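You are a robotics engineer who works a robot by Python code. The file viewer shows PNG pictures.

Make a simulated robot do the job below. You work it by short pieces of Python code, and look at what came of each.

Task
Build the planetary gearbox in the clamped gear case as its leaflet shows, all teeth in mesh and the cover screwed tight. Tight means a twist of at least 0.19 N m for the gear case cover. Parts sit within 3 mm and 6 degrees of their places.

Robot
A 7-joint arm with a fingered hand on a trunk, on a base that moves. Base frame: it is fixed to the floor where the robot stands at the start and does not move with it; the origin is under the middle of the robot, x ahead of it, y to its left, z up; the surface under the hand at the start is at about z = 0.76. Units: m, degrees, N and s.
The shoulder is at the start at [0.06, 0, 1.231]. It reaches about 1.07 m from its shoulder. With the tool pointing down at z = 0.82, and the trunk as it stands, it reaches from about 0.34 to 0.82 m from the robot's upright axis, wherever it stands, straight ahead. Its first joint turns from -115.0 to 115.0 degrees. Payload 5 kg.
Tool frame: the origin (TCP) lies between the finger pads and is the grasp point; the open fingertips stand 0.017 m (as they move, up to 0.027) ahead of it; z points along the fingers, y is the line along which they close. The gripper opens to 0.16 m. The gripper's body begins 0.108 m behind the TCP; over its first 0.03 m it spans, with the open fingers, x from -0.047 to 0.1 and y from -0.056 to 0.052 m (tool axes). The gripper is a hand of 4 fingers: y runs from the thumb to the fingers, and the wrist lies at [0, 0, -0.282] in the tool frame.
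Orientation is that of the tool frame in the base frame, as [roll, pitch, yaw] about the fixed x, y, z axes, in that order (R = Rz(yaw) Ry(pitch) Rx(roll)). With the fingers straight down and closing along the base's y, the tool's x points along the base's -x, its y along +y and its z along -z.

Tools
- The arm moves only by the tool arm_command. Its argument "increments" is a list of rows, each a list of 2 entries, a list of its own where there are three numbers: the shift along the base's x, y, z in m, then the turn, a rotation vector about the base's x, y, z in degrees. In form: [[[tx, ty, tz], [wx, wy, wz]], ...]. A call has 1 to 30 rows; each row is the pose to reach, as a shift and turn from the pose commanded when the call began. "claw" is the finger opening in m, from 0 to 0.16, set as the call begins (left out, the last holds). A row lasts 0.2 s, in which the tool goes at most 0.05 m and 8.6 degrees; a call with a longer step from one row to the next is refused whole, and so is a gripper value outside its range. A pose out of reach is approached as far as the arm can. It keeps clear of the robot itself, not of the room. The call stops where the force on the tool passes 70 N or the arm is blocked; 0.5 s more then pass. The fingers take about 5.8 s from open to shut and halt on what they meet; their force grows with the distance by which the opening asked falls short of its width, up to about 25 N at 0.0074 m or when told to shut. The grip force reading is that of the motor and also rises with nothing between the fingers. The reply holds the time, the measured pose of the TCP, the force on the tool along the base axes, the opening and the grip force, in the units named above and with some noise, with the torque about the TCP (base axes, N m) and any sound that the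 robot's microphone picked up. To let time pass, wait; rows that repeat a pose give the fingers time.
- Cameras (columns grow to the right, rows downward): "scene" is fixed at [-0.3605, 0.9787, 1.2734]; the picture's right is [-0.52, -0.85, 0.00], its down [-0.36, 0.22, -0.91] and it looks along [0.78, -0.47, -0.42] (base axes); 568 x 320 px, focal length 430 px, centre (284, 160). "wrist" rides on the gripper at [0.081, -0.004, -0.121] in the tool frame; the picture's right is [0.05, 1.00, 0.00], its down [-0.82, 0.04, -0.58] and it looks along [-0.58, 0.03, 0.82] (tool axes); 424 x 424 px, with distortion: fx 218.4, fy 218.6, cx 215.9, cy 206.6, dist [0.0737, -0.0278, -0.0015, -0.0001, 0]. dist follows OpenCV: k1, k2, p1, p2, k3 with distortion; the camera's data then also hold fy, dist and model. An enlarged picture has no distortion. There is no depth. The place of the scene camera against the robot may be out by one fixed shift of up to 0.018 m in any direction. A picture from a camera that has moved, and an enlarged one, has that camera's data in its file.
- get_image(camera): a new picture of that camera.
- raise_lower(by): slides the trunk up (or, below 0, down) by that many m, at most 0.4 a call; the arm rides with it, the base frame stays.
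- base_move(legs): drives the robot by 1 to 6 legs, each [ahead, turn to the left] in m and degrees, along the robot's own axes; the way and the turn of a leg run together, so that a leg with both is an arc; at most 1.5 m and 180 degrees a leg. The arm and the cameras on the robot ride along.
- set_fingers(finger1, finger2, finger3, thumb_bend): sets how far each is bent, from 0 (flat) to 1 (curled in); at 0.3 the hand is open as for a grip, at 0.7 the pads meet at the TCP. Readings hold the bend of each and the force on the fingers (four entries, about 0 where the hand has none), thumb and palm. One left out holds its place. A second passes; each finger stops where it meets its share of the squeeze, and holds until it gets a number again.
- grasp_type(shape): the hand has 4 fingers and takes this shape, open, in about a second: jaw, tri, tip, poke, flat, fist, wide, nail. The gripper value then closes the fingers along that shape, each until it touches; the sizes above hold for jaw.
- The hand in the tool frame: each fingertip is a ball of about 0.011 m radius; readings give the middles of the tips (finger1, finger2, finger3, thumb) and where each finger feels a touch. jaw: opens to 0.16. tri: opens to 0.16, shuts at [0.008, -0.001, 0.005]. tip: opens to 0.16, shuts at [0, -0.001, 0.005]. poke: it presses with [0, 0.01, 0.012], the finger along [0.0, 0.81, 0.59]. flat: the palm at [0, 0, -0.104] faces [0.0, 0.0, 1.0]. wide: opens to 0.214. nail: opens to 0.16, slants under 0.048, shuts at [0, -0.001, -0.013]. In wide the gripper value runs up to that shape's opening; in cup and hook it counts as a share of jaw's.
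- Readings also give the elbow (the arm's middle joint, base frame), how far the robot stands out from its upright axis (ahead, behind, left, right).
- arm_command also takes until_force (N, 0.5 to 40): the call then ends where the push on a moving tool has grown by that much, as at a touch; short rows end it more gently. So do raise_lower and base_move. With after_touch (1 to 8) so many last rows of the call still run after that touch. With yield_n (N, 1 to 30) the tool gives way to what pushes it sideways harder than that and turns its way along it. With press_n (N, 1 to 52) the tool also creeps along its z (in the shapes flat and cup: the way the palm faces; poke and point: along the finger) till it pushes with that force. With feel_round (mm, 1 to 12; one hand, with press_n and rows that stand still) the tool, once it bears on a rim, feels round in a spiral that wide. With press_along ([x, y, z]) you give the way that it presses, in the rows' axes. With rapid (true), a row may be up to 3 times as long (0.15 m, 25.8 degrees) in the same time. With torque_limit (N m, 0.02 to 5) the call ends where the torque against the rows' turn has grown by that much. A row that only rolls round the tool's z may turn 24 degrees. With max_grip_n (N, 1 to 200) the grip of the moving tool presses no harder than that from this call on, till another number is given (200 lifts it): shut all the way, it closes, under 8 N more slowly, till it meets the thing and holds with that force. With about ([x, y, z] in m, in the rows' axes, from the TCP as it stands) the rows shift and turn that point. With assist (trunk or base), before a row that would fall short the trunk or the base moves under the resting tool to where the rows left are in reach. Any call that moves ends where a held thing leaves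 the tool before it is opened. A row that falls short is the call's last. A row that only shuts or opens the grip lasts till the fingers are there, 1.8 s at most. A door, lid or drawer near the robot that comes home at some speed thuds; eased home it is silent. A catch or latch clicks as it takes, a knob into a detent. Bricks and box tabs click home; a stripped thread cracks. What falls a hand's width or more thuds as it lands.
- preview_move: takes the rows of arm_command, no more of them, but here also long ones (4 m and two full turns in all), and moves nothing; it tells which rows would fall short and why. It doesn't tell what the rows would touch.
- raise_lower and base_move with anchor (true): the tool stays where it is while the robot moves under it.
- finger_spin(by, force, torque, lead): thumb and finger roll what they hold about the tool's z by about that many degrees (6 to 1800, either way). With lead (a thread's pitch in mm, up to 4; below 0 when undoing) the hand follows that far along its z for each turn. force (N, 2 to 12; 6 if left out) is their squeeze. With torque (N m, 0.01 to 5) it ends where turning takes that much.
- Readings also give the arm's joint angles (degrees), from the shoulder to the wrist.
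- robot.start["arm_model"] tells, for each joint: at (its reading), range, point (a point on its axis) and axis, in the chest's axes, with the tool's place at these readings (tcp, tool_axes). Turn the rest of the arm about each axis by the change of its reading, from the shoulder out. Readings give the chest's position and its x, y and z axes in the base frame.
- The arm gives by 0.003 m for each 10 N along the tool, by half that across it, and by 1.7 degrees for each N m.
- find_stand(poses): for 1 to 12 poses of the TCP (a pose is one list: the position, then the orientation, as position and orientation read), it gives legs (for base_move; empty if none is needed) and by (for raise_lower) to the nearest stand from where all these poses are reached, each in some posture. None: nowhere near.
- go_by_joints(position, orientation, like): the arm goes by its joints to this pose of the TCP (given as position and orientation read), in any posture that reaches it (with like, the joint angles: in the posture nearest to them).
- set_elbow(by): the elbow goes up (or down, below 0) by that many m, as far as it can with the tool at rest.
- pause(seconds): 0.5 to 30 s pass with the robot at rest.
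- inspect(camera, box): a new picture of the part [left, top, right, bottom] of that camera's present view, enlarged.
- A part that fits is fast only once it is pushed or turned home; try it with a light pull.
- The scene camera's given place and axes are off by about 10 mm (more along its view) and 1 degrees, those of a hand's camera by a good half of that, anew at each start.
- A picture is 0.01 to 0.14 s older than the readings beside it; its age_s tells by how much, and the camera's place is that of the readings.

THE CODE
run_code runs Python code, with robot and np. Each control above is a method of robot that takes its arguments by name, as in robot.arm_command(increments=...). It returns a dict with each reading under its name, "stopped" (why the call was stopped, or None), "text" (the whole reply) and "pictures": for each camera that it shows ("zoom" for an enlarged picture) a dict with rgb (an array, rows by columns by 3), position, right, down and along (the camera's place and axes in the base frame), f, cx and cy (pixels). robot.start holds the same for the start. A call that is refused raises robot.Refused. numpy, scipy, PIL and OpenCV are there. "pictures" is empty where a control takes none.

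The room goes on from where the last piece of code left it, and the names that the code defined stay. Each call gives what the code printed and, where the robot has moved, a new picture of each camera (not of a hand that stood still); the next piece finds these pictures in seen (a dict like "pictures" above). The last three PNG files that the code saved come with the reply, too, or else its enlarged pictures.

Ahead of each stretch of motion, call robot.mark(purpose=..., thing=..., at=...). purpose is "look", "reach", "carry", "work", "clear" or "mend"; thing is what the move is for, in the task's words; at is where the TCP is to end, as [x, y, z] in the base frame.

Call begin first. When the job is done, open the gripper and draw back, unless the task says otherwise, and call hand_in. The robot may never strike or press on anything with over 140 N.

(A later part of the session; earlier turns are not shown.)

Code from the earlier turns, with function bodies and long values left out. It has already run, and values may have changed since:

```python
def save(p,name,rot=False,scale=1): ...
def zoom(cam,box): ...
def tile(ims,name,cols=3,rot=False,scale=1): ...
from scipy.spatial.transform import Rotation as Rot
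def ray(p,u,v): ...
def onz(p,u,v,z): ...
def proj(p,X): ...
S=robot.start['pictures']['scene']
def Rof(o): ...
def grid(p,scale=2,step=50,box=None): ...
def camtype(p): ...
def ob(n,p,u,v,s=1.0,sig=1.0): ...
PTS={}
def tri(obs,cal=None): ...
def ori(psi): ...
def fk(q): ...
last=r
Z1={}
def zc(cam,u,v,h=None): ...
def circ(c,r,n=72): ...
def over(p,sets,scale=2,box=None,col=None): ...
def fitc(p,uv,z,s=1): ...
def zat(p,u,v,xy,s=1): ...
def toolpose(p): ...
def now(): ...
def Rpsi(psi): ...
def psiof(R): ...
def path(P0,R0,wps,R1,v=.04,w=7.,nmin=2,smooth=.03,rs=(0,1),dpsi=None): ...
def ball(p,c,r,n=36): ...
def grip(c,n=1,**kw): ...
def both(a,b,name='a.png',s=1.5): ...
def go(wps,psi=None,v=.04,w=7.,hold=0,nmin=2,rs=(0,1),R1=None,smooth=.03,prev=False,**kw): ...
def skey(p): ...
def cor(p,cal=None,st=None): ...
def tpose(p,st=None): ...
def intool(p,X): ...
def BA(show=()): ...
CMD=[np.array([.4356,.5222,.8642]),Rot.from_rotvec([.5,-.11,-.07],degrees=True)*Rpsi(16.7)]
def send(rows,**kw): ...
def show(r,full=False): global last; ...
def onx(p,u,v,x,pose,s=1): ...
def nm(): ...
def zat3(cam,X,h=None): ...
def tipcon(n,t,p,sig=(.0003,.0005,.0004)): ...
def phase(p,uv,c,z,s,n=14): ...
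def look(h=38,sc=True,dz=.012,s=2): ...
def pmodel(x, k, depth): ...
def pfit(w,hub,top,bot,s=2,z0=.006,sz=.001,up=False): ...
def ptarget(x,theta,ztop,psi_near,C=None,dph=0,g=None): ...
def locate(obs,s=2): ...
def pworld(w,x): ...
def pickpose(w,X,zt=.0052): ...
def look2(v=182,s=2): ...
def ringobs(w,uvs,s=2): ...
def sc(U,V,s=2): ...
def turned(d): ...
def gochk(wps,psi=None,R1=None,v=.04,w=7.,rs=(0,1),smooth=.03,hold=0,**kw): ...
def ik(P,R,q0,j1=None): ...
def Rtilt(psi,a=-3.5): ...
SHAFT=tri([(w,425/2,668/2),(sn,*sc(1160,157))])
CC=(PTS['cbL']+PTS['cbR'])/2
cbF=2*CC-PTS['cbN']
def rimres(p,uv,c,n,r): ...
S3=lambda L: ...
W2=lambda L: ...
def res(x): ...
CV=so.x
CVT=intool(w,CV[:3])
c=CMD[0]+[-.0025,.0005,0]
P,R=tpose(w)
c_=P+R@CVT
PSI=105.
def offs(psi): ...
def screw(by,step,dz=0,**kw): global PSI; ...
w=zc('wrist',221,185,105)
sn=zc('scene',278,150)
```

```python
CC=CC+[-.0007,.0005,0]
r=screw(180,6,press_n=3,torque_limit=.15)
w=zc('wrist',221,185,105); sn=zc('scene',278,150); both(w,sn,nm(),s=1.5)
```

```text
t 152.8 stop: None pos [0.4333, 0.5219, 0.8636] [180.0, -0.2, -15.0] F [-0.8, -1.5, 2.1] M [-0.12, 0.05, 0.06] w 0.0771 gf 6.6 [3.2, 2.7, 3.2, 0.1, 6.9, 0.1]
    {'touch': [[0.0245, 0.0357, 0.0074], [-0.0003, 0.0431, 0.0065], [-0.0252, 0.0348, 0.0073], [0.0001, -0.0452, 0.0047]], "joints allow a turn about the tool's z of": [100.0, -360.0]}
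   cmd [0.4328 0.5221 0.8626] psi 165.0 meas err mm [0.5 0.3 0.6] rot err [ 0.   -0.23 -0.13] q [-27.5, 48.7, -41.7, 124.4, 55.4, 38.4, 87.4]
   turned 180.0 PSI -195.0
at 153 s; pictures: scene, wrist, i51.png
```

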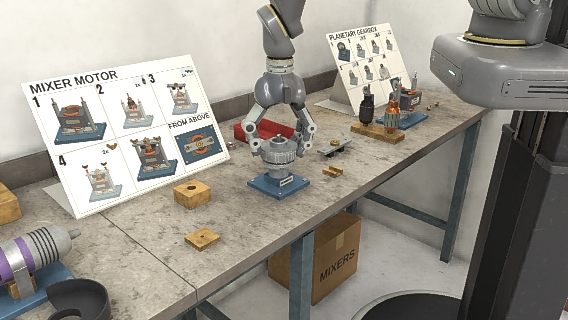

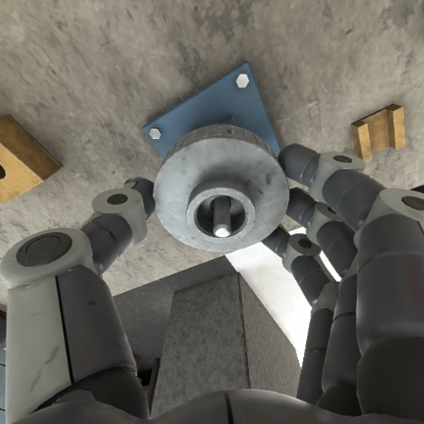

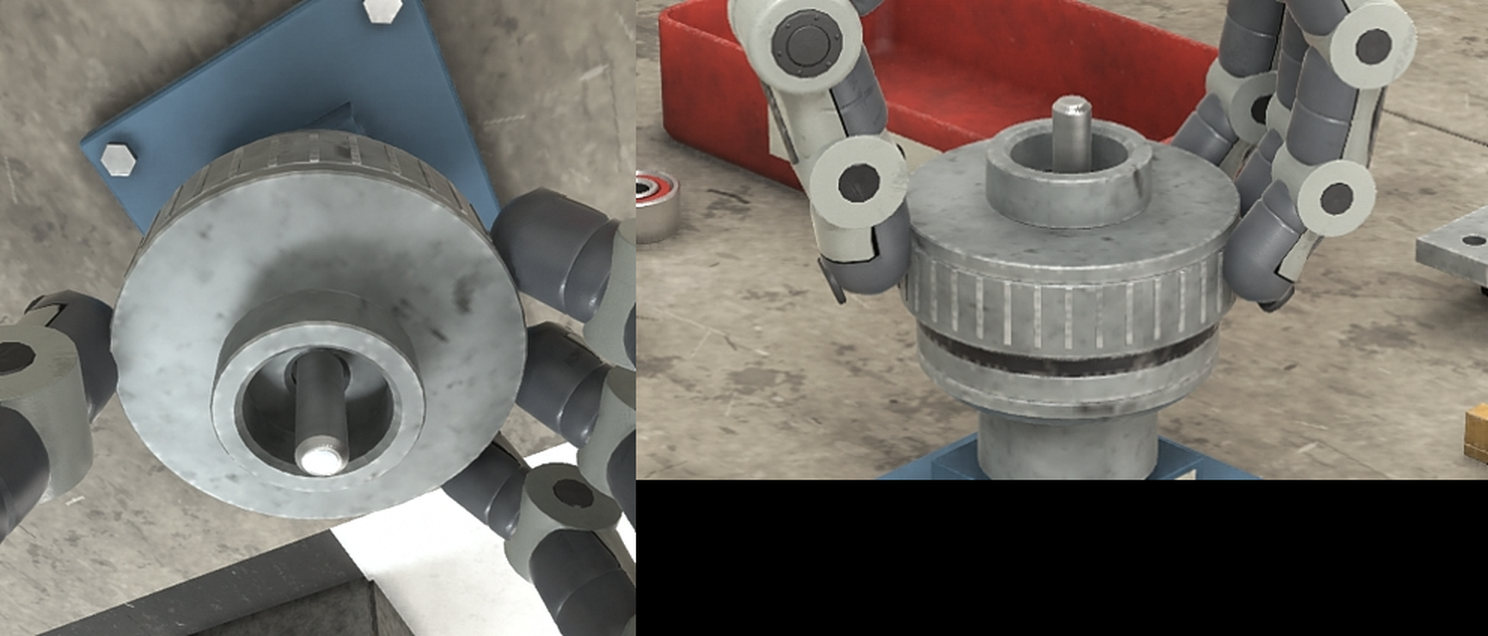

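```python
CC=CC+[-.0001,-.0003,0]
r=screw(85,5,press_n=3,torque_limit=.15)
w=zc('wrist',221,185,105); sn=zc('scene',278,150); both(w,sn,nm(),s=1.5)
```

```text
t 156.7 stop: None pos [0.4341, 0.5239, 0.8638] [179.9, -0.1, -100.3] F [-0.6, -0.7, 0.1] M [-0.01, 0.02, 0.05] w 0.0769 gf 7.0 [3.3, 2.2, 2.9, 0.0, 6.9, 0.0]
    {'touch': [[0.0242, 0.0357, 0.007], [0.0001, 0.0433, 0.0059], [-0.0246, 0.034, 0.0074], [0.0001, -0.0451, 0.0041]], "joints allow a turn about the tool's z of": [20.0, -360.0]}
   cmd [0.4333 0.5234 0.8634] psi 80.0 meas err mm [1.2 0.1 0. ] rot err [-0.04 -0.05 -0.29] q [-39.5, 60.2, -56.5, 124.0, 63.8, 55.6, 161.0]
   turned 85.0 PSI -280.0
at 157 s; pictures: scene, wrist, i52.png
```

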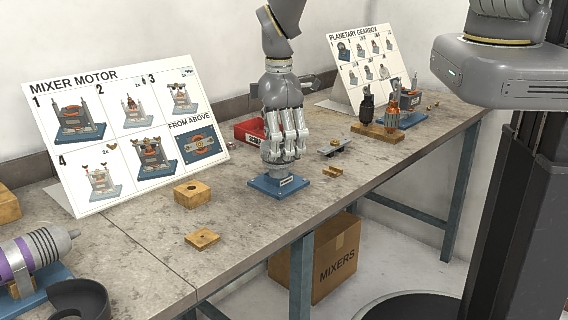

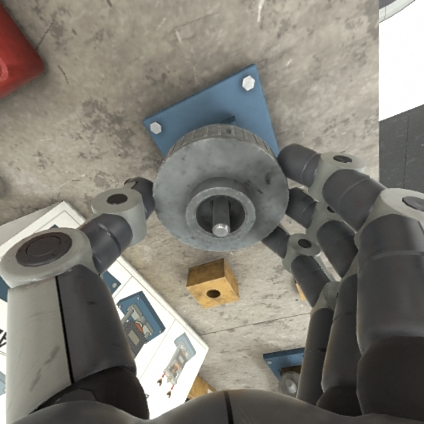

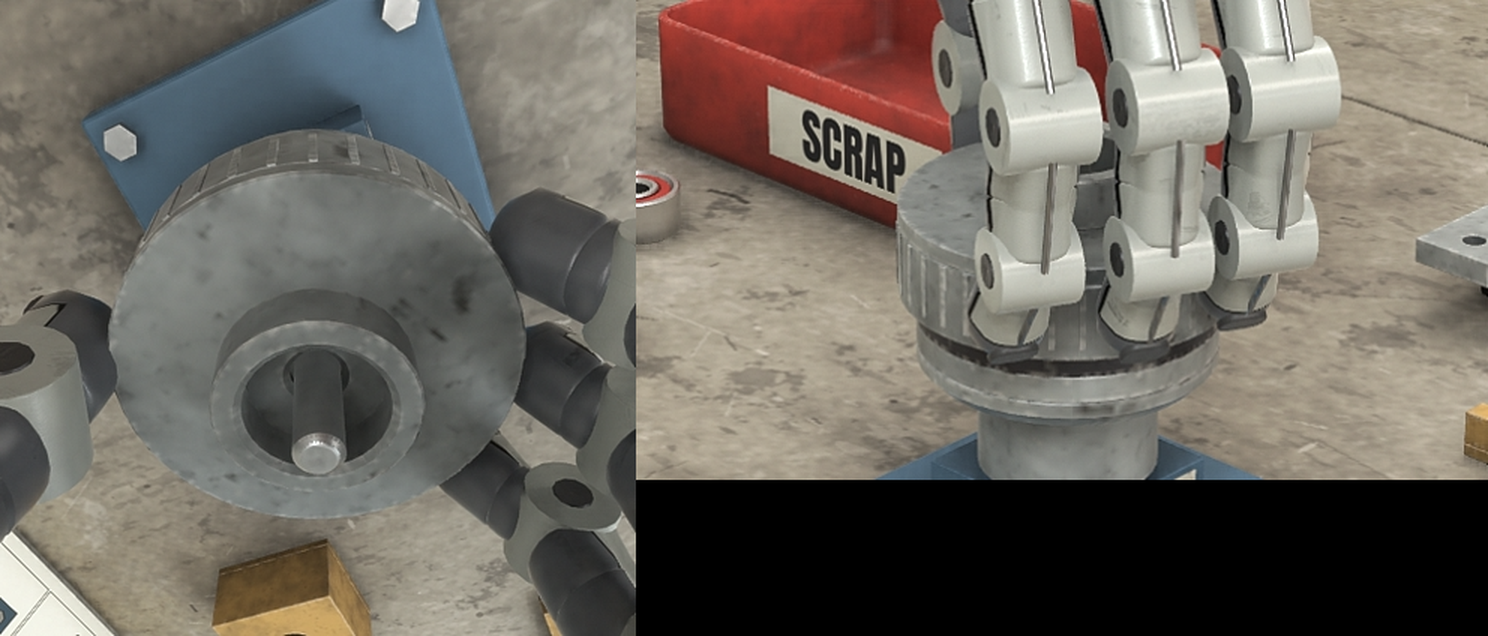

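```python
def rewind(by):
    global PSI
    grip(.104)
    n=int(np.ceil(by/21))+1
    st=np.r_[.5,np.ones(n-2),.5]; a=np.cumsum(st)/st.sum()*by
    ax=-CMD[1].as_matrix()[:,2]
    rows=[[[0,0,0],(ax*x).tolist()] for x in a]
    t=robot.preview_move(increments=rows)['text']; assert t.startswith('every'),t
    r=send(rows); PSI+=by; return r
r=rewind(360)
assert not r['stopped']
r=grip(0,n=3,max_grip_n=7)
w=zc('wrist',221,185,105); sn=zc('scene',278,150); both(w,sn,nm(),s=1.2)
```

```text
t 157.9 stop: None pos [0.4328, 0.5237, 0.8626] [179.9, -0.1, -100.1] F [-0.5, 0.8, 0.0] M [-0.04, 0.02, 0.0] w 0.1024 gf 0.1 [0.1, 0.1, 0.0, 0.0, 0.0, 0.0]
    {'mean force': [-0.51, 0.22, 0.78], "joints allow a turn about the tool's z of": [20.0, -360.0]}
   tips [[0.0302, 0.0617, 0.0076], [0.0005, 0.0618, 0.0061], [-0.0299, 0.0633, 0.006], [-0.0002, -0.0647, 0.0042]]
t 162.1 stop: None pos [0.4339, 0.5241, 0.8626] [-179.9, 0.0, -99.7] F [-0.1, -0.9, 0.6] M [0.01, 0.0, 0.03] w 0.1026 gf 0.1 [0.0, 0.1, 0.0, 0.0, 0.1, 0.1]
    {"joints allow a turn about the tool's z of": [360.0, -90.0]}
   cmd [0.4333 0.5234 0.8634] psi 80.0 meas err mm [ 1.1  0.7 -0.9] rot err [-0.   -0.19  0.26] q [24.9, 40.2, 16.8, 124.1, -39.2, 23.1, -100.0]
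t 164.6 stop: None pos [0.4332, 0.5226, 0.8626] [-180.0, -0.1, -100.1] F [-1.8, 0.3, -0.2] M [0.04, 0.02, 0.04] w 0.078 gf 6.9 [2.6, 1.9, 2.7, 0.0, 5.8, 0.1]
    {'mean force': [-0.67, 0.03, -0.15], 'touch': [[0.0251, 0.0365, 0.0074], [0.0, 0.0437, 0.006], [-0.0248, 0.0349, 0.0058], [0.0005, -0.0454, 0.0044]], "joints allow a turn about the tool's z of": [360.0, -90.0]}
   tips [[0.0305, 0.0432, 0.0066], [0.001, 0.0525, 0.0065], [-0.0307, 0.0423, 0.0057], [0.0006, -0.0553, 0.0051]]
at 165 s; pictures: scene, wrist, i53.png
```

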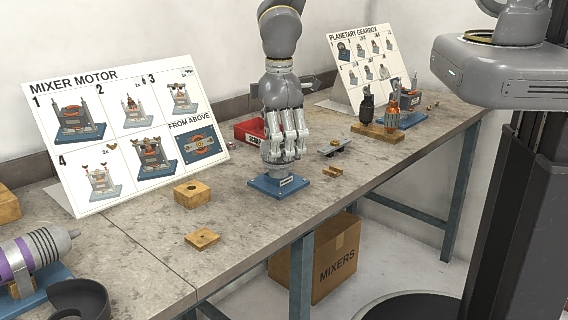

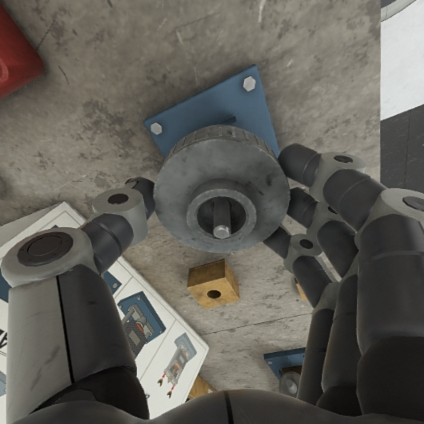

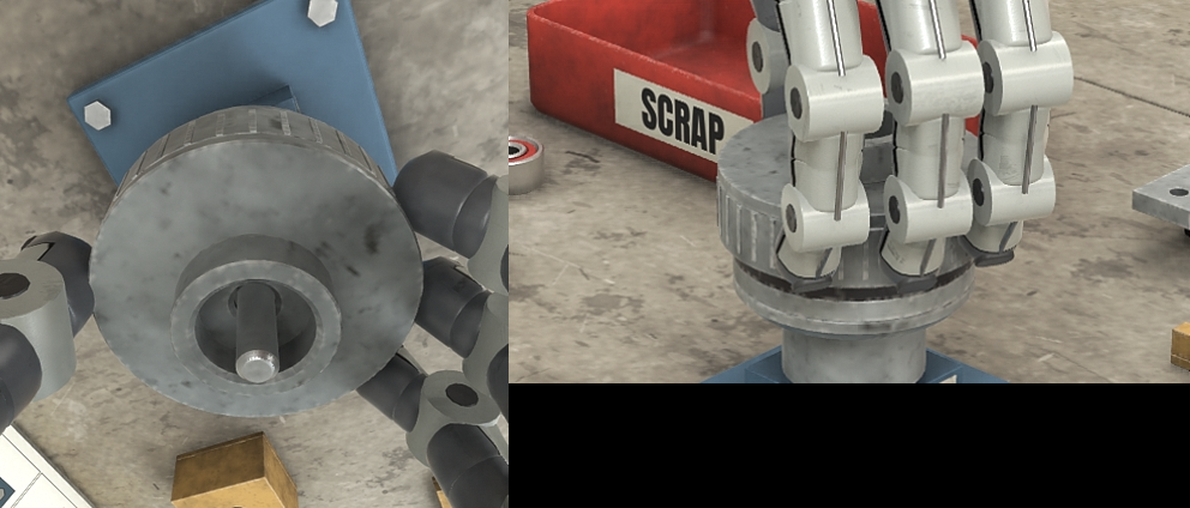

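```python
CVT=np.array([.0006,-.00015,-.003])
r=screw(180,6,dz=-.00075,torque_limit=.15)
if not r['stopped'] and np.linalg.norm(r['ft_force'])<7 and r['moment'][2]<.12:
    CC=CC+np.r_[np.array(r['ft_force'][:2])*.00015,0]
    r=screw(180,6,dz=-.00075,torque_limit=.15)
w=zc('wrist',221,185,105); sn=zc('scene',278,150); both(w,sn,nm(),s=1.5)
```

```text
t 171.0 stop: None pos [0.4344, 0.522, 0.8612] [-179.9, -0.2, 79.7] F [0.4, -0.7, -0.1] M [0.01, 0.02, 0.03] w 0.0781 gf 7.4 [2.8, 2.0, 2.5, 0.1, 6.1, 0.0]
    {'touch': [[0.0244, 0.0363, 0.0058], [-0.0004, 0.0436, 0.007], [-0.0252, 0.035, 0.0059], [0.0002, -0.0457, 0.004]], "joints allow a turn about the tool's z of": [200.0, -270.0]}
   cmd [0.4339 0.5217 0.8626] psi -100.0 meas err mm [ 0.7  0.6 -1.3] rot err [ 0.15  0.25 -0.41] q [-6.9, 40.7, -18.8, 124.1, 31.2, 23.9, 17.7]
   turned 180.0 PSI -100.0
t 177.3 stop: None pos [0.4322, 0.5225, 0.8604] [179.7, -0.2, -100.0] F [-2.4, 0.3, 0.6] M [-0.02, 0.05, 0.05] w 0.0768 gf 7.6 [2.8, 2.6, 3.4, 0.0, 5.5, 0.0]
    {'touch': [[0.0246, 0.0358, 0.0064], [-0.0003, 0.0426, 0.0063], [-0.0251, 0.0346, 0.0062], [-0.0001, -0.0441, 0.003]], "joints allow a turn about the tool's z of": [20.0, -360.0]}
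   cmd [0.4339 0.5228 0.8619] psi 80.0 meas err mm [-0.3  0.  -1.6] rot err [ 0.03  0.29 -0.06] q [-39.0, 60.5, -56.3, 123.8, 64.1, 55.8, 160.4]
   turned 180.0 PSI -280.0
at 177 s; pictures: scene, wrist, i54.png
```

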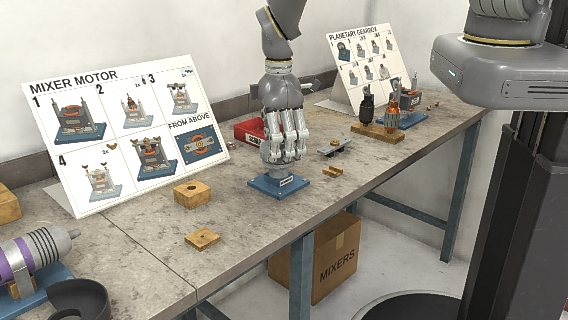

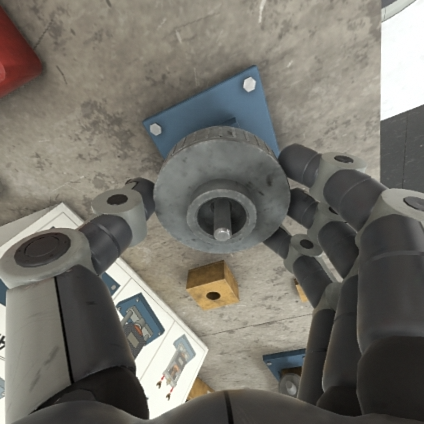

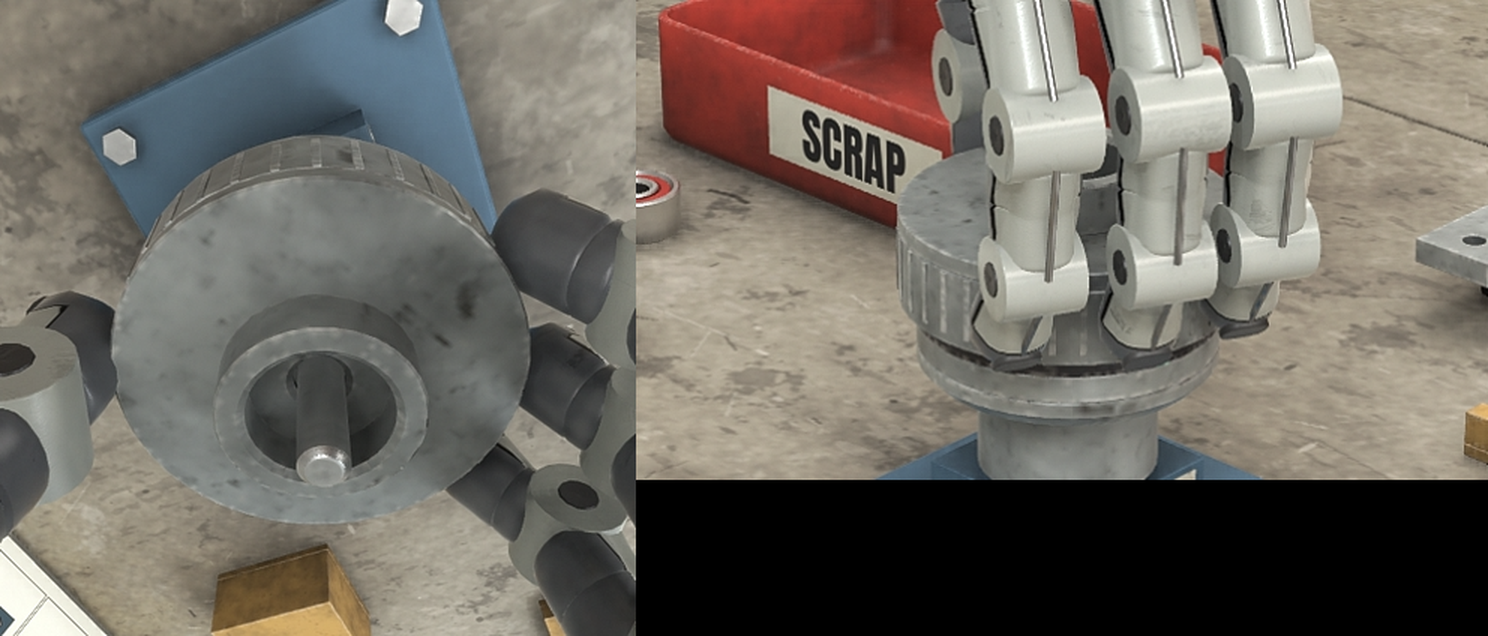

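```python
r=rewind(360)
assert not r['stopped']
r=grip(0,n=3,max_grip_n=7)
r=screw(180,6,dz=-.00075,torque_limit=.15)
if not r['stopped'] and np.linalg.norm(r['ft_force'])<7 and r['moment'][2]<.12:
    r=screw(180,6,dz=-.00075,torque_limit=.15)
w=zc('wrist',221,185,105); sn=zc('scene',278,150); both(w,sn,nm(),s=1.5)
```

```text
t 178.7 stop: None pos [0.435, 0.5236, 0.8599] [179.8, -0.2, -100.0] F [0.4, -0.1, -0.5] M [0.01, 0.02, 0.01] w 0.103 gf 0.1 [0.0, 0.1, 0.0, 0.0, 0.1, 0.0]
    {'mean force': [-0.85, 0.67, 0.19], "joints allow a turn about the tool's z of": [20.0, -360.0]}
   tips [[0.0293, 0.064, 0.0074], [-0.0003, 0.0634, 0.006], [-0.0297, 0.0622, 0.0065], [-0.0005, -0.0638, 0.0043]]
t 183.0 stop: None pos [0.4333, 0.524, 0.8593] [180.0, -0.2, -100.0] F [0.5, -0.5, -0.2] M [-0.01, -0.02, -0.01] w 0.1031 gf 0.1 [0.0, 0.0, 0.0, 0.0, 0.0, 0.0]
    {"joints allow a turn about the tool's z of": [360.0, -90.0]}
   cmd [0.4339 0.5228 0.8619] psi 80.0 meas err mm [ 0.7  0.8 -1.8] rot err [-0.26 -0.13 -0.02] q [23.8, 40.3, 15.6, 123.8, -37.1, 22.9, -101.4]
t 185.3 stop: None pos [0.4334, 0.5236, 0.8588] [180.0, -0.2, -100.1] F [-0.3, 0.5, -0.3] M [0.02, 0.03, -0.01] w 0.0767 gf 6.7 [2.4, 2.5, 2.2, 0.1, 6.4, 0.0]
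    {'mean force': [-0.53, 0.0, 0.05], 'touch': [[0.0246, 0.037, 0.0063], [-0.0002, 0.0438, 0.0057], [-0.0247, 0.0352, 0.0057], [0.0004, -0.0441, 0.0028]], "joints allow a turn about the tool's z of": [360.0, -90.0]}
   tips [[0.0296, 0.0441, 0.0061], [0.0001, 0.0528, 0.0063], [-0.0307, 0.0431, 0.0064], [0.0001, -0.0547, 0.0037]]
t 191.6 stop: None pos [0.4341, 0.5209, 0.8591] [-179.9, -0.3, 80.1] F [0.4, -1.0, 0.1] M [-0.03, -0.07, 0.02] w 0.0775 gf 7.0 [2.1, 2.7, 2.0, 0.1, 6.3, 0.1]
    {'touch': [[0.0248, 0.0357, 0.0065], [0.0006, 0.0442, 0.0058], [-0.0247, 0.036, 0.0052], [0.0008, -0.0441, 0.0041]], "joints allow a turn about the tool's z of": [200.0, -270.0]}
   cmd [0.434  0.5216 0.8611] psi -100.0 meas err mm [ 0.  -0.3 -1.7] rot err [0.15 0.18 0.07] q [-7.8, 41.1, -19.6, 124.1, 33.2, 24.1, 15.5]
   turned 180.0 PSI -100.0
t 197.2 stop: stopped in row 26: the torque grew by the amount asked; the commanded pose is now the measured one pos [0.4332, 0.5238, 0.8592] [180.0, -0.1, -67.0] F [0.1, 0.0, 0.7] M [-0.03, 0.03, -0.25] w 0.0774 gf 6.7 [2.3, 2.8, 2.8, 0.0, 6.8, 0.0]
    {'touch': [[0.0254, 0.0364, 0.0052], [-0.0003, 0.0438, 0.0054], [-0.0243, 0.0363, 0.0057], [-0.0002, -0.0438, 0.0046]], "joints allow a turn about the tool's z of": [50.0, -360.0]}
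   cmd [0.4336 0.5227 0.8605] psi 113.0 meas err mm [ 0.4  0.9 -0.5] rot err [0.06 0.04 0.01] q [-35.2, 56.1, -51.1, 123.9, 62.2, 48.8, 131.0]
   turned 147.0 PSI -247.0
at 197 s; pictures: scene, wrist, i55.png
```

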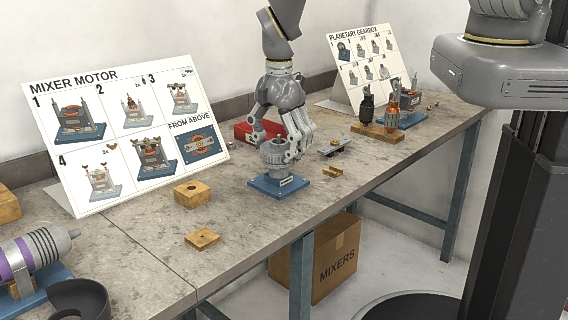

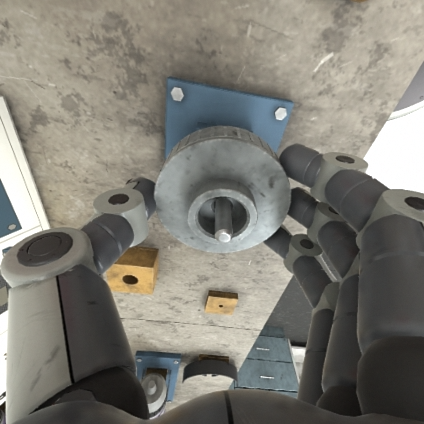

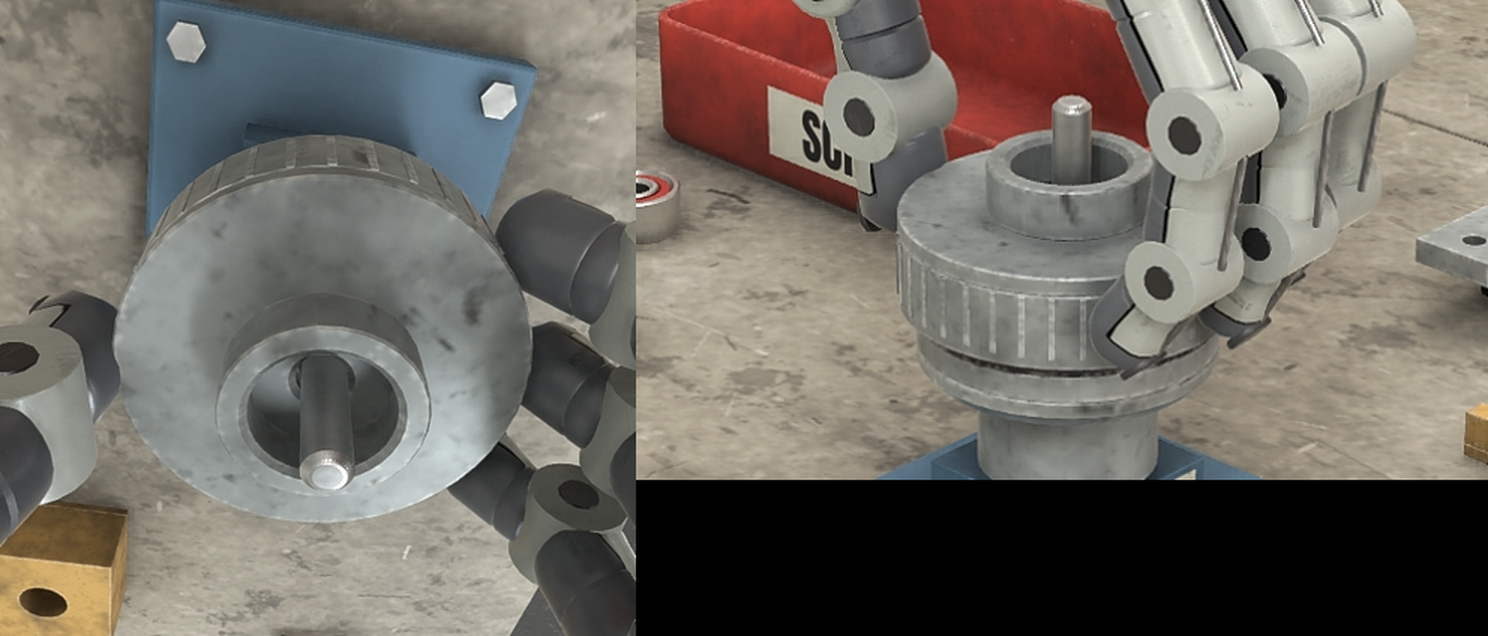

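```python
print(last['text'])
SN=[zc('scene',278,150)]
def nudge(by,step=.6,**kw):
    global PSI
    n=int(np.ceil(by/step)); rows=[[[0,0,0],[0,0,-by*(i+1)/n]] for i in range(n)]
    r=send(rows+[rows[-1]]*2,**kw); SN.append(zc('scene',278,150)); return r
r=nudge(3.5,torque_limit=.5)
tile([grid(s_,3,box=(170,70,410,290)) for s_ in SN],nm(),cols=2)
```

```text
t: 197.2
position: [0.4332, 0.5238, 0.8592]
orientation: [180.0, -0.1, -67.0]
ft_force: [0.1, 0.0, 0.7]
moment: [-0.03, 0.03, -0.25]
grip_width: 0.0774
finger_force: 6.7
shape: jaw
bend: [0.53, 0.49, 0.54, 0.49]
finger forces: [2.3, 2.8, 2.8, 0.0, 6.8, 0.0]
fingertips: [[0.0296, 0.0441, 0.0061], [0.0001, 0.0528, 0.0063], [-0.0307, 0.0431, 0.0064], [0.0001, -0.0547, 0.0037]]
touch: [[0.0254, 0.0364, 0.0052], [-0.0003, 0.0438, 0.0054], [-0.0243, 0.0363, 0.0057], [-0.0002, -0.0438, 0.0046]]
joint angles: [-35.2, 56.1, -51.1, 123.9, 62.2, 48.8, 131.0]
elbow: [0.1624, 0.5482, 1.4288]
joints allow a turn about the tool's z of: [50.0, -360.0]
trunk travel left (down, up): [-0.84, 0.15]
robot x, y, heading: [0.1092, 0.1619, 56.8]
stands out: [0.568, 0.302, 0.345, 0.345]
chest position: [0.1082, 0.1618, 1.2324]
chest axes: [[0.5532, 0.833, -0.0001], [-0.833, 0.5532, 0.0], [0.0, 0.0001, 1.0]]
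stopped in row 26: the torque grew by the amount asked; the commanded pose is now the measured one
t 199.7 stop: None pos [0.4333, 0.5237, 0.8592] [179.9, -0.1, -69.5] F [-0.1, 0.0, -0.5] M [0.02, -0.01, 0.28] w 0.0773 gf 7.3 [2.8, 2.7, 2.1, 0.0, 6.5, 0.0]
    {'mean force': [-0.32, -0.47, -0.39], 'touch': [[0.0243, 0.0352, 0.0062], [0.0, 0.0439, 0.0057], [-0.0243, 0.0357, 0.0067], [0.0005, -0.0436, 0.0038]], "joints allow a turn about the tool's z of": [50.0, -360.0]}
   cmd [0.4336 0.5227 0.8605] psi 109.5 meas err mm [ 0.6  0.8 -1.5] rot err [-0.04 -0.02  0.94] q [-35.6, 56.5, -51.5, 123.8, 62.2, 49.4, 133.4]
at 200 s; pictures: scene, wrist, i56.png
```

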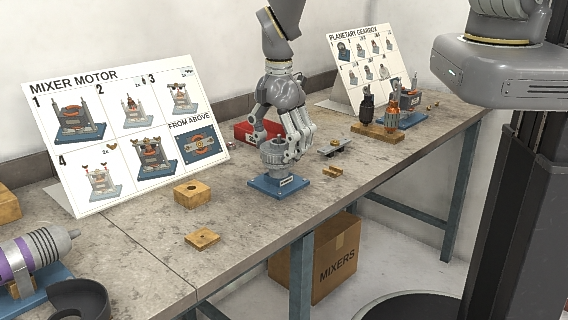

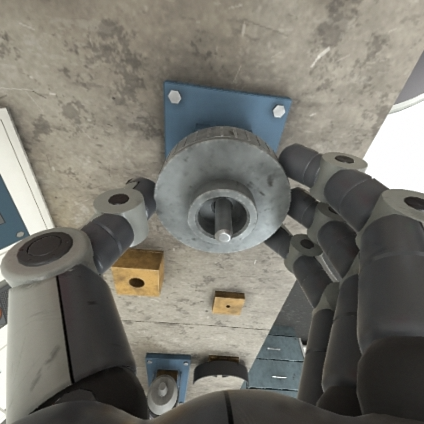

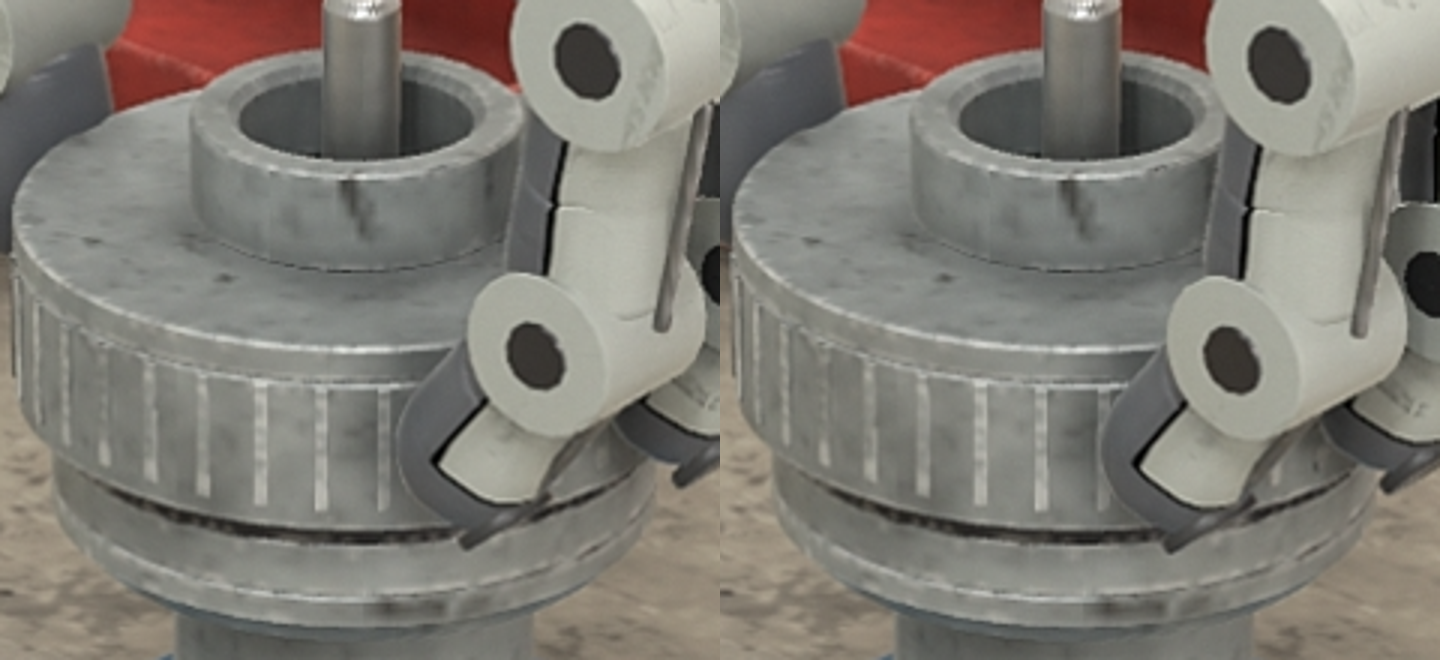

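```python
robot.mark(purpose='clear',thing='gear case cover',at=CMD[0].tolist())
r=grip(.104)
SN.append(zc('scene',278,150)); tile([grid(s_,2,box=(170,60,410,290)) for s_ in SN[1:]],nm(),cols=2)
BE=PTS['bear']; print(BE,fitc(Z1['bear'],[(1049-848,1265-848),(1135-848,1196-848),(1224-848,1282-848),(1140-848,1353-848)],BE[2],2))
nv=np.array([.954,.299,0]);tv=np.array([-.299,.954,0])
o,d=ray(cor(S),189,55);top=o+d*((PTS['lc']-o)@tv)/(d@tv)
for n,p in (('foot',PTS['lc']),('top',top),('box',onz(cor(S),234,125,.795)),('box2',onz(cor(S),281,142,.795))): print(n,(p-BE)@nv,(p-BE)@tv,p[2])
BOSS=zat(SN[-1],170+357/3,70+113/3,CC); print(BOSS)
```

```text
t 201.1 stop: None pos [0.4333, 0.5238, 0.8591] [179.9, 0.0, -70.0] F [1.1, 0.2, -0.1] M [0.02, 0.0, 0.02] w 0.101 gf 0.1 [0.0, 0.1, 0.1, 0.1, 0.0, 0.0]
    {'mean force': [0.08, -0.24, 0.17], "joints allow a turn about the tool's z of": [50.0, -360.0]}
   tips [[0.0305, 0.0615, 0.0063], [-0.0006, 0.0632, 0.0067], [-0.0302, 0.0618, 0.007], [0.0, -0.0636, 0.0038]]
[0.6949 0.5334 0.7743] (array([0.6952, 0.5336, 0.7743]), np.float64(0.01480877459243887), np.float64(2.1102946305780222e-05))
foot -0.05709717007198029 0.051859222348140624 0.7661673975781966
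top 0.09286388142705643 0.051859222348140624 1.024981405100176
box 0.06761429511295611 -0.07542706867093055 0.795
box2 -0.1280555912129818 -0.0761483235186207 0.795
[0.4345 0.5231 0.8777]
at 201 s; pictures: scene, wrist, i57.png
```

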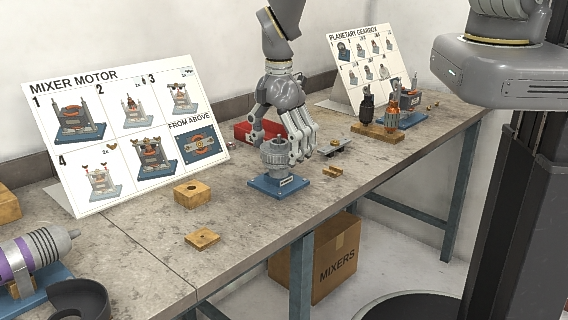

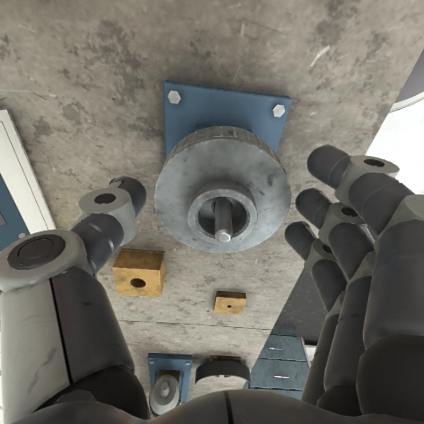

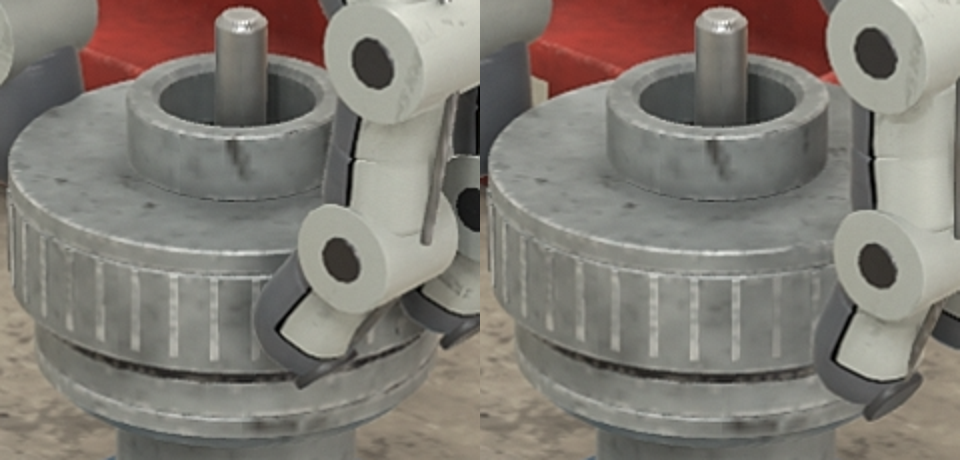

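```python
robot.mark(purpose='reach',thing='bearing',at=[BE[0],BE[1],0.78])
RB=Rpsi(108)*Rot.from_euler('y',-5,degrees=True)*Rot.from_euler('x',-1.8,degrees=True)
print(RB.apply([0,0,-.12]))
c=CMD[0]; h=np.r_[BE[:2]-[.001,.0007],.80]
wp=[[c[0],c[1],.945],h-.02*tv+[0,0,.125],h]
go(wp,R1=RB,v=.032,smooth=.03,rs=(.1,.7),prev=True)
show(robot.grasp_type(shape='tip'))
r=gochk(wp,R1=RB,v=.03,smooth=.03,rs=(.1,.7),claw=.04,hold=1)
w=zc('wrist',221,190,44); sn=zat3('scene',BE+[0,0,.02]); both(w,sn,nm(),s=1.8)
```

```text
[ 0.0068 -0.0088  0.1195]
17 every row is in reach
fingertips at the last pose, as now bent (base frame): [[0.645, 0.485, 0.791], [0.634, 0.514, 0.794], [0.626, 0.542, 0.796], [0.755, 0.554, 0.793]]
t 202.0 stop: None pos [0.4333, 0.5238, 0.8591] [179.9, 0.0, -70.0] F [0.7, -1.3, 0.3] M [0.0, 0.02, -0.02] w 0.1597 gf 0.0 [0.1, 0.2, 0.0, 0.0, 0.1, 0.0]
t 206.2 stop: None pos [0.6938, 0.533, 0.7976] [178.1, 5.0, -71.8] F [-0.1, 0.5, -0.3] M [0.01, 0.0, -0.02] w 0.0399 gf 0.1 [0.0, 0.1, 0.0, 0.0, 0.0, 0.0]
    {"joints allow a turn about the tool's z of": [50.0, -360.0]}
   cmd [0.6939 0.5327 0.8   ] psi 108.0 meas err mm [ 0.3  0.3 -1.9] rot err [0.02 0.08 0.22] q [0.4, 76.7, -47.5, 76.6, 48.1, 68.0, 134.4]
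at 206 s; pictures: scene, wrist, i58.png
```

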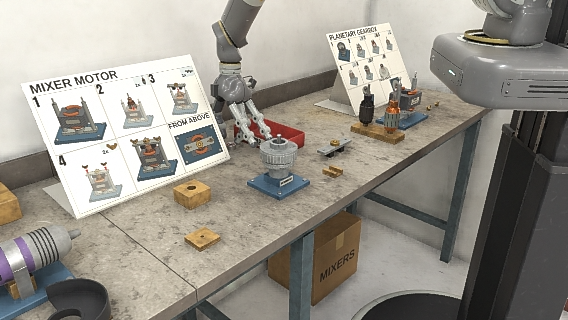

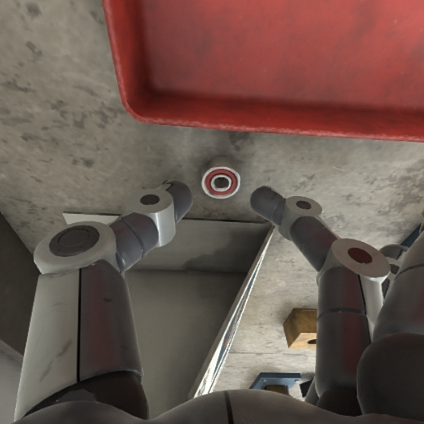

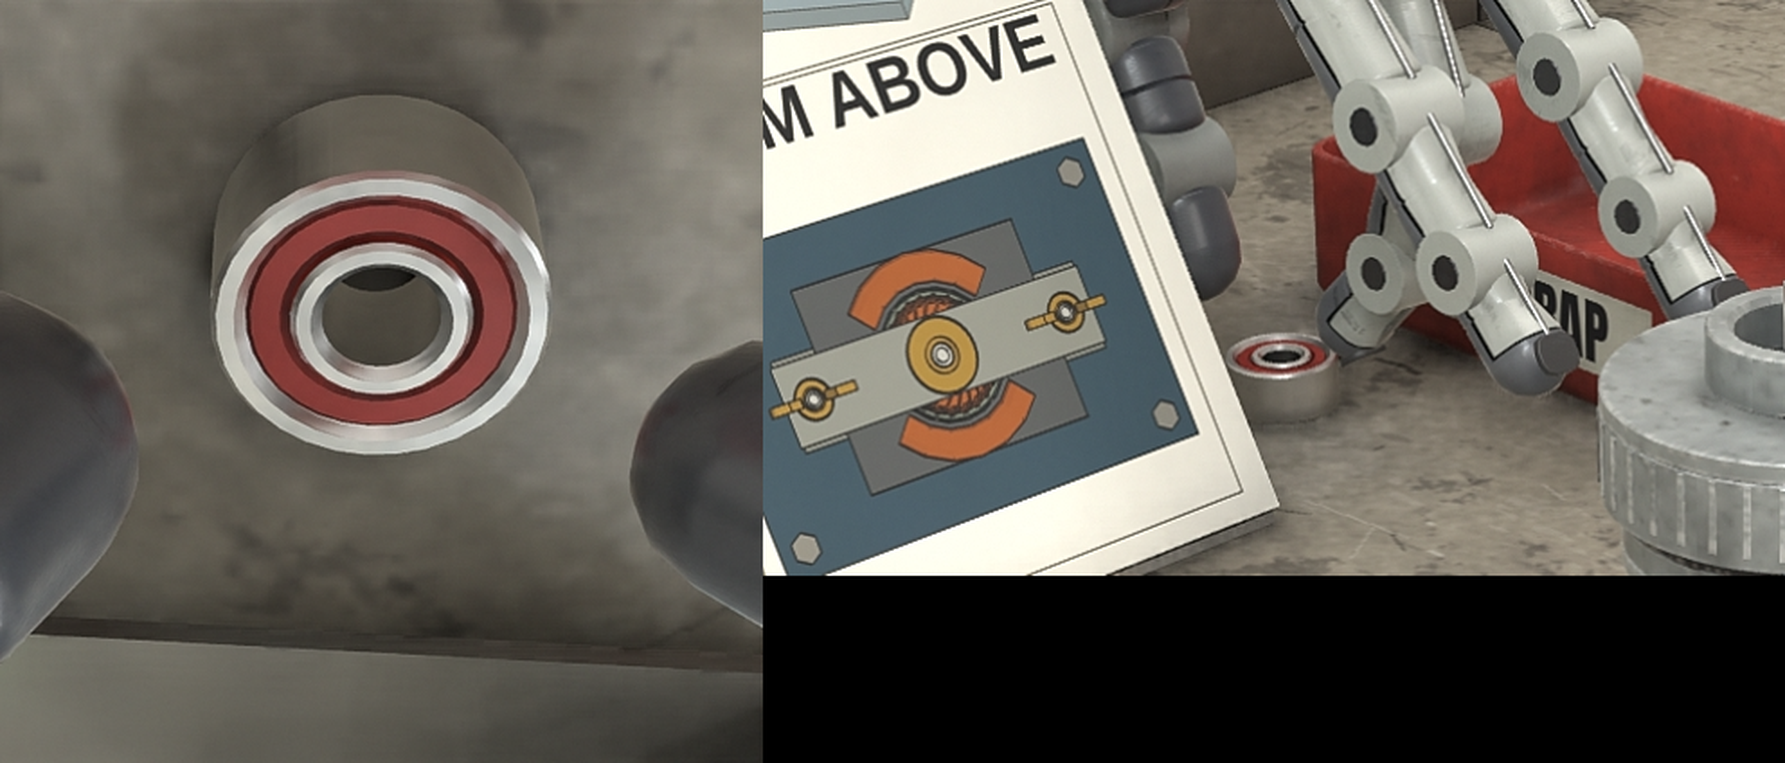

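```python
s=1.8
c_,rr,e=fitc(w,[(292,316),(475,320),(384,243),(383,394)],BE[2],s); print(c_,rr,fitc(w,[(216,312),(550,320),(382,455),(385,180)],BE[2],s))
uv=proj(cor(w),c_)[0]; ob('bear',w,*uv); BA(('bear',)); BE=PTS['bear']
P,R=tpose(w); h=intool(w,BE); print(h*1e3,P-CMD[0])
Pt=CMD[0]+R@(h-[0,-.0002,.005]); print(Pt)
r=go([[Pt[0],Pt[1],Pt[2]+.012],[Pt[0],Pt[1],Pt[2]+.002]],v=.005)
r=go([Pt[0],Pt[1],Pt[2]-.002],v=.0007,until_force=1.5,claw=.036)
w=zc('wrist',221,196,44); sn=zat3('scene',BE+[0,0,.01]); both(w,sn,nm(),s=1.8)
```

```text
[0.6934 0.533  0.7743] 0.007997752061034258 (array([0.6933, 0.5334, 0.7743]), np.float64(0.014597257803730486), np.float64(6.119947556270797e-05))
scene [-0.0055  0.006  -0.0082 -0.015  -0.0048 -0.0133] [0.0016 0.0017 0.0015 0.0016 0.0013 0.0011]
wrist [-0.0032 -0.0015 -0.0024 -0.0035 -0.0036 -0.0077] [0.0005 0.0004 0.0006 0.0019 0.0019 0.0016] cost 23.1 n 103
bear [0.6942 0.5332 0.7747] [0.0005 0.0004 0.0008] maxres 0.5
[ 1.9233  0.1822 23.8806] [ 0.0013  0.0006 -0.0013]
[0.6931 0.5322 0.781 ]
t 207.7 stop: None pos [0.6929, 0.5321, 0.782] [178.2, 5.0, -71.9] F [0.2, -0.9, 0.4] M [-0.01, 0.01, 0.02] w 0.0399 gf 0.1 [0.0, 0.0, 0.0, 0.0, 0.1, 0.0]
    {"joints allow a turn about the tool's z of": [50.0, -360.0]}
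   cmd [0.6931 0.5322 0.783 ] psi 108.0 meas err mm [ 0.1 -0.2 -1.1] rot err [-0.06 -0.04  0.02] q [0.8, 78.2, -46.8, 75.9, 49.3, 66.9, 134.4]
t 209.3 stop: stopped in row 5: the force on the tool changed by as much as was asked; the commanded pose now lies on the row's line, as far along as the tool got pos [0.6927, 0.5323, 0.7802] [178.2, 5.0, -71.9] F [0.3, -0.9, 0.5] M [0.0, -0.02, -0.01] w 0.0352 gf 0.1 [0.0, 0.0, 0.0, 0.1, 0.8, 0.0]
    {'touch': [None, None, None, [0.0081, -0.0339, 0.0187]], "joints allow a turn about the tool's z of": [50.0, -360.0]}
   cmd [0.6931 0.5322 0.7807] psi 108.0 meas err mm [ 0.4  0.  -0.3] rot err [ 0.07 -0.13  0.1 ] q [0.9, 78.4, -46.8, 75.7, 49.4, 66.8, 134.5]
at 209 s; pictures: scene, wrist, i59.png
```

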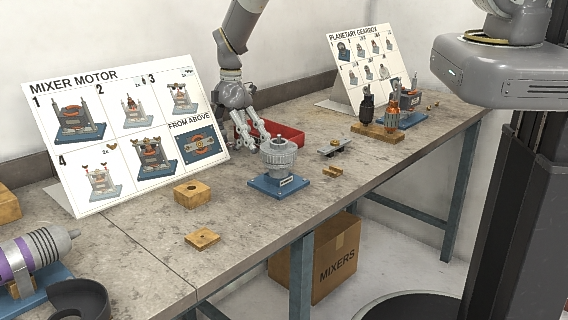

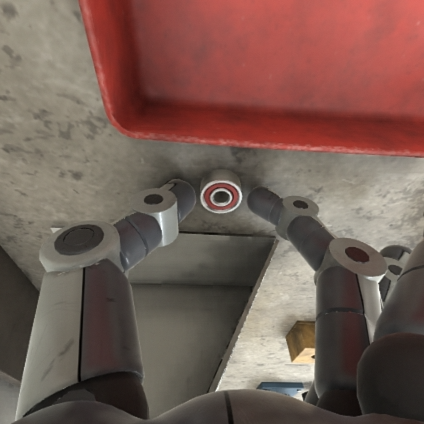

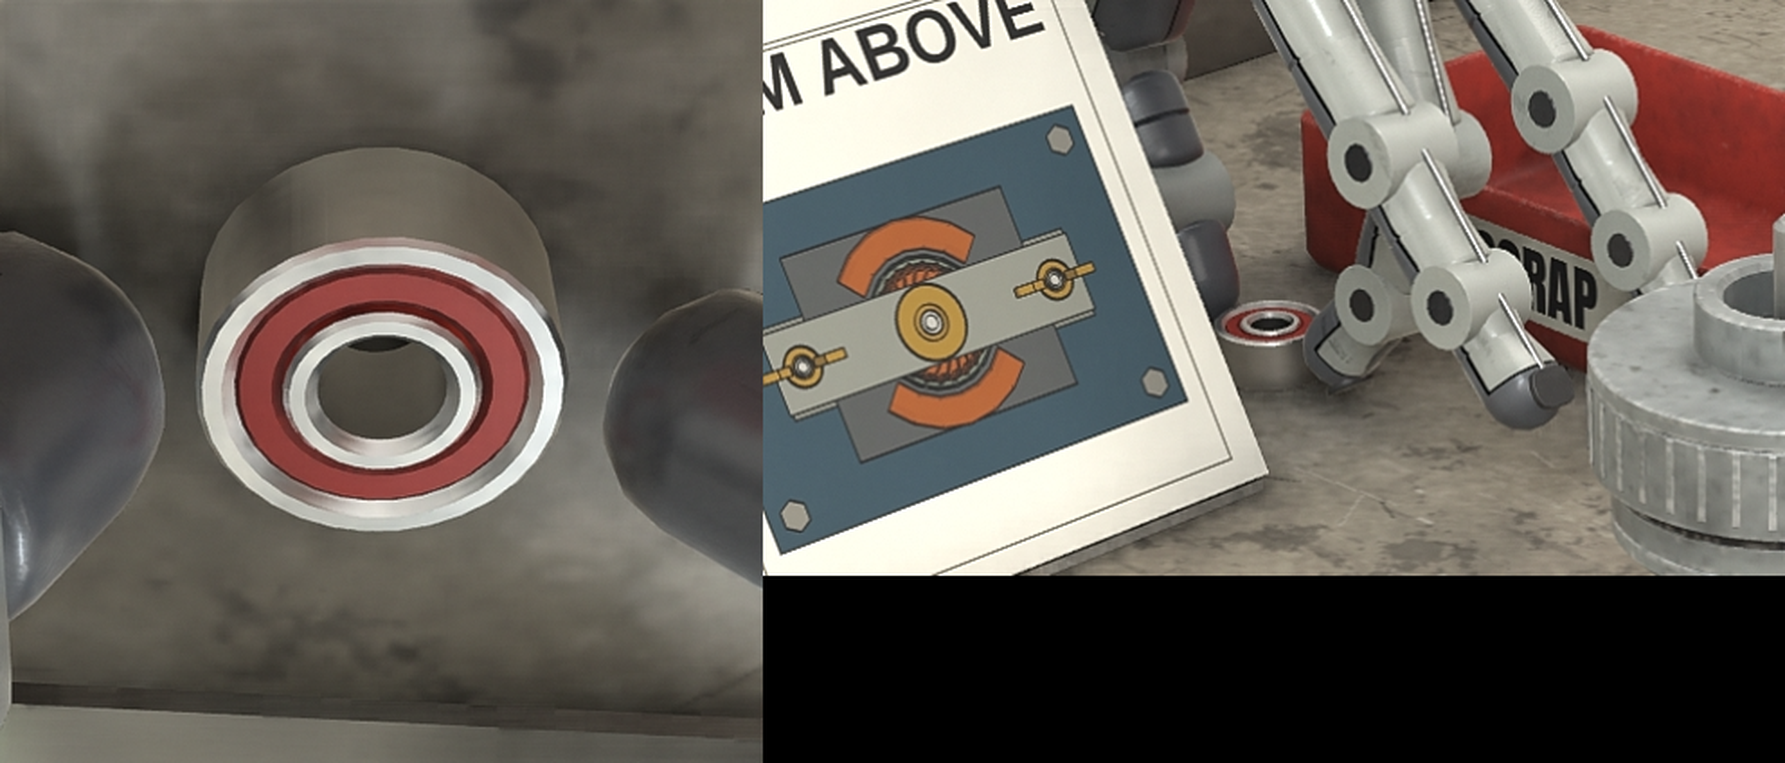

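```python
WB0=w
r=grip(0,n=3,max_grip_n=8)
assert r['finger_force']>3 and r['grip_width']>.02
robot.mark(purpose='carry',thing='bearing',at=[CC[0],CC[1],0.895])
r=go(CMD[0]+[0,0,.006],v=.003)
w=zc('wrist',221,196,44); sn=zat3('scene',BE+[0,0,.01]); both(w,sn,nm(),s=1.8)
```

```text
t 211.0 stop: None pos [0.6927, 0.5324, 0.78] [178.3, 5.0, -71.8] F [-0.7, 0.1, 0.6] M [0.0, -0.01, 0.02] w 0.0253 gf 7.8 [0.0, 6.9, 0.0, 0.1, 7.0, 0.0]
    {'mean force': [0.08, 0.14, 0.5], 'touch': [None, [-0.0003, 0.0156, 0.0066], None, [0.0029, -0.0152, 0.0068]], "joints allow a turn about the tool's z of": [50.0, -360.0]}
   tips [[0.0293, 0.1007, 0.0012], [0.0001, 0.0236, 0.0062], [-0.0297, 0.1024, 0.0012], [0.0003, -0.025, 0.0035]]
t 212.0 stop: None pos [0.6935, 0.5331, 0.7858] [178.3, 5.0, -71.8] F [-0.6, -0.5, -0.9] M [0.0, -0.02, 0.01] w 0.0253 gf 8.4 [0.0, 6.7, 0.0, 0.1, 6.6, 0.1]
    {'touch': [None, [0.0004, 0.0154, 0.0066], None, [0.0013, -0.0149, 0.0059]], "joints allow a turn about the tool's z of": [50.0, -360.0]}
   cmd [0.6931 0.5322 0.7867] psi 108.0 meas err mm [ 0.8  0.9 -0.4] rot err [-0.11 -0.1   0.07] q [0.7, 77.8, -47.0, 76.0, 49.0, 67.2, 134.5]
at 212 s; pictures: scene, wrist, i60.png
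```

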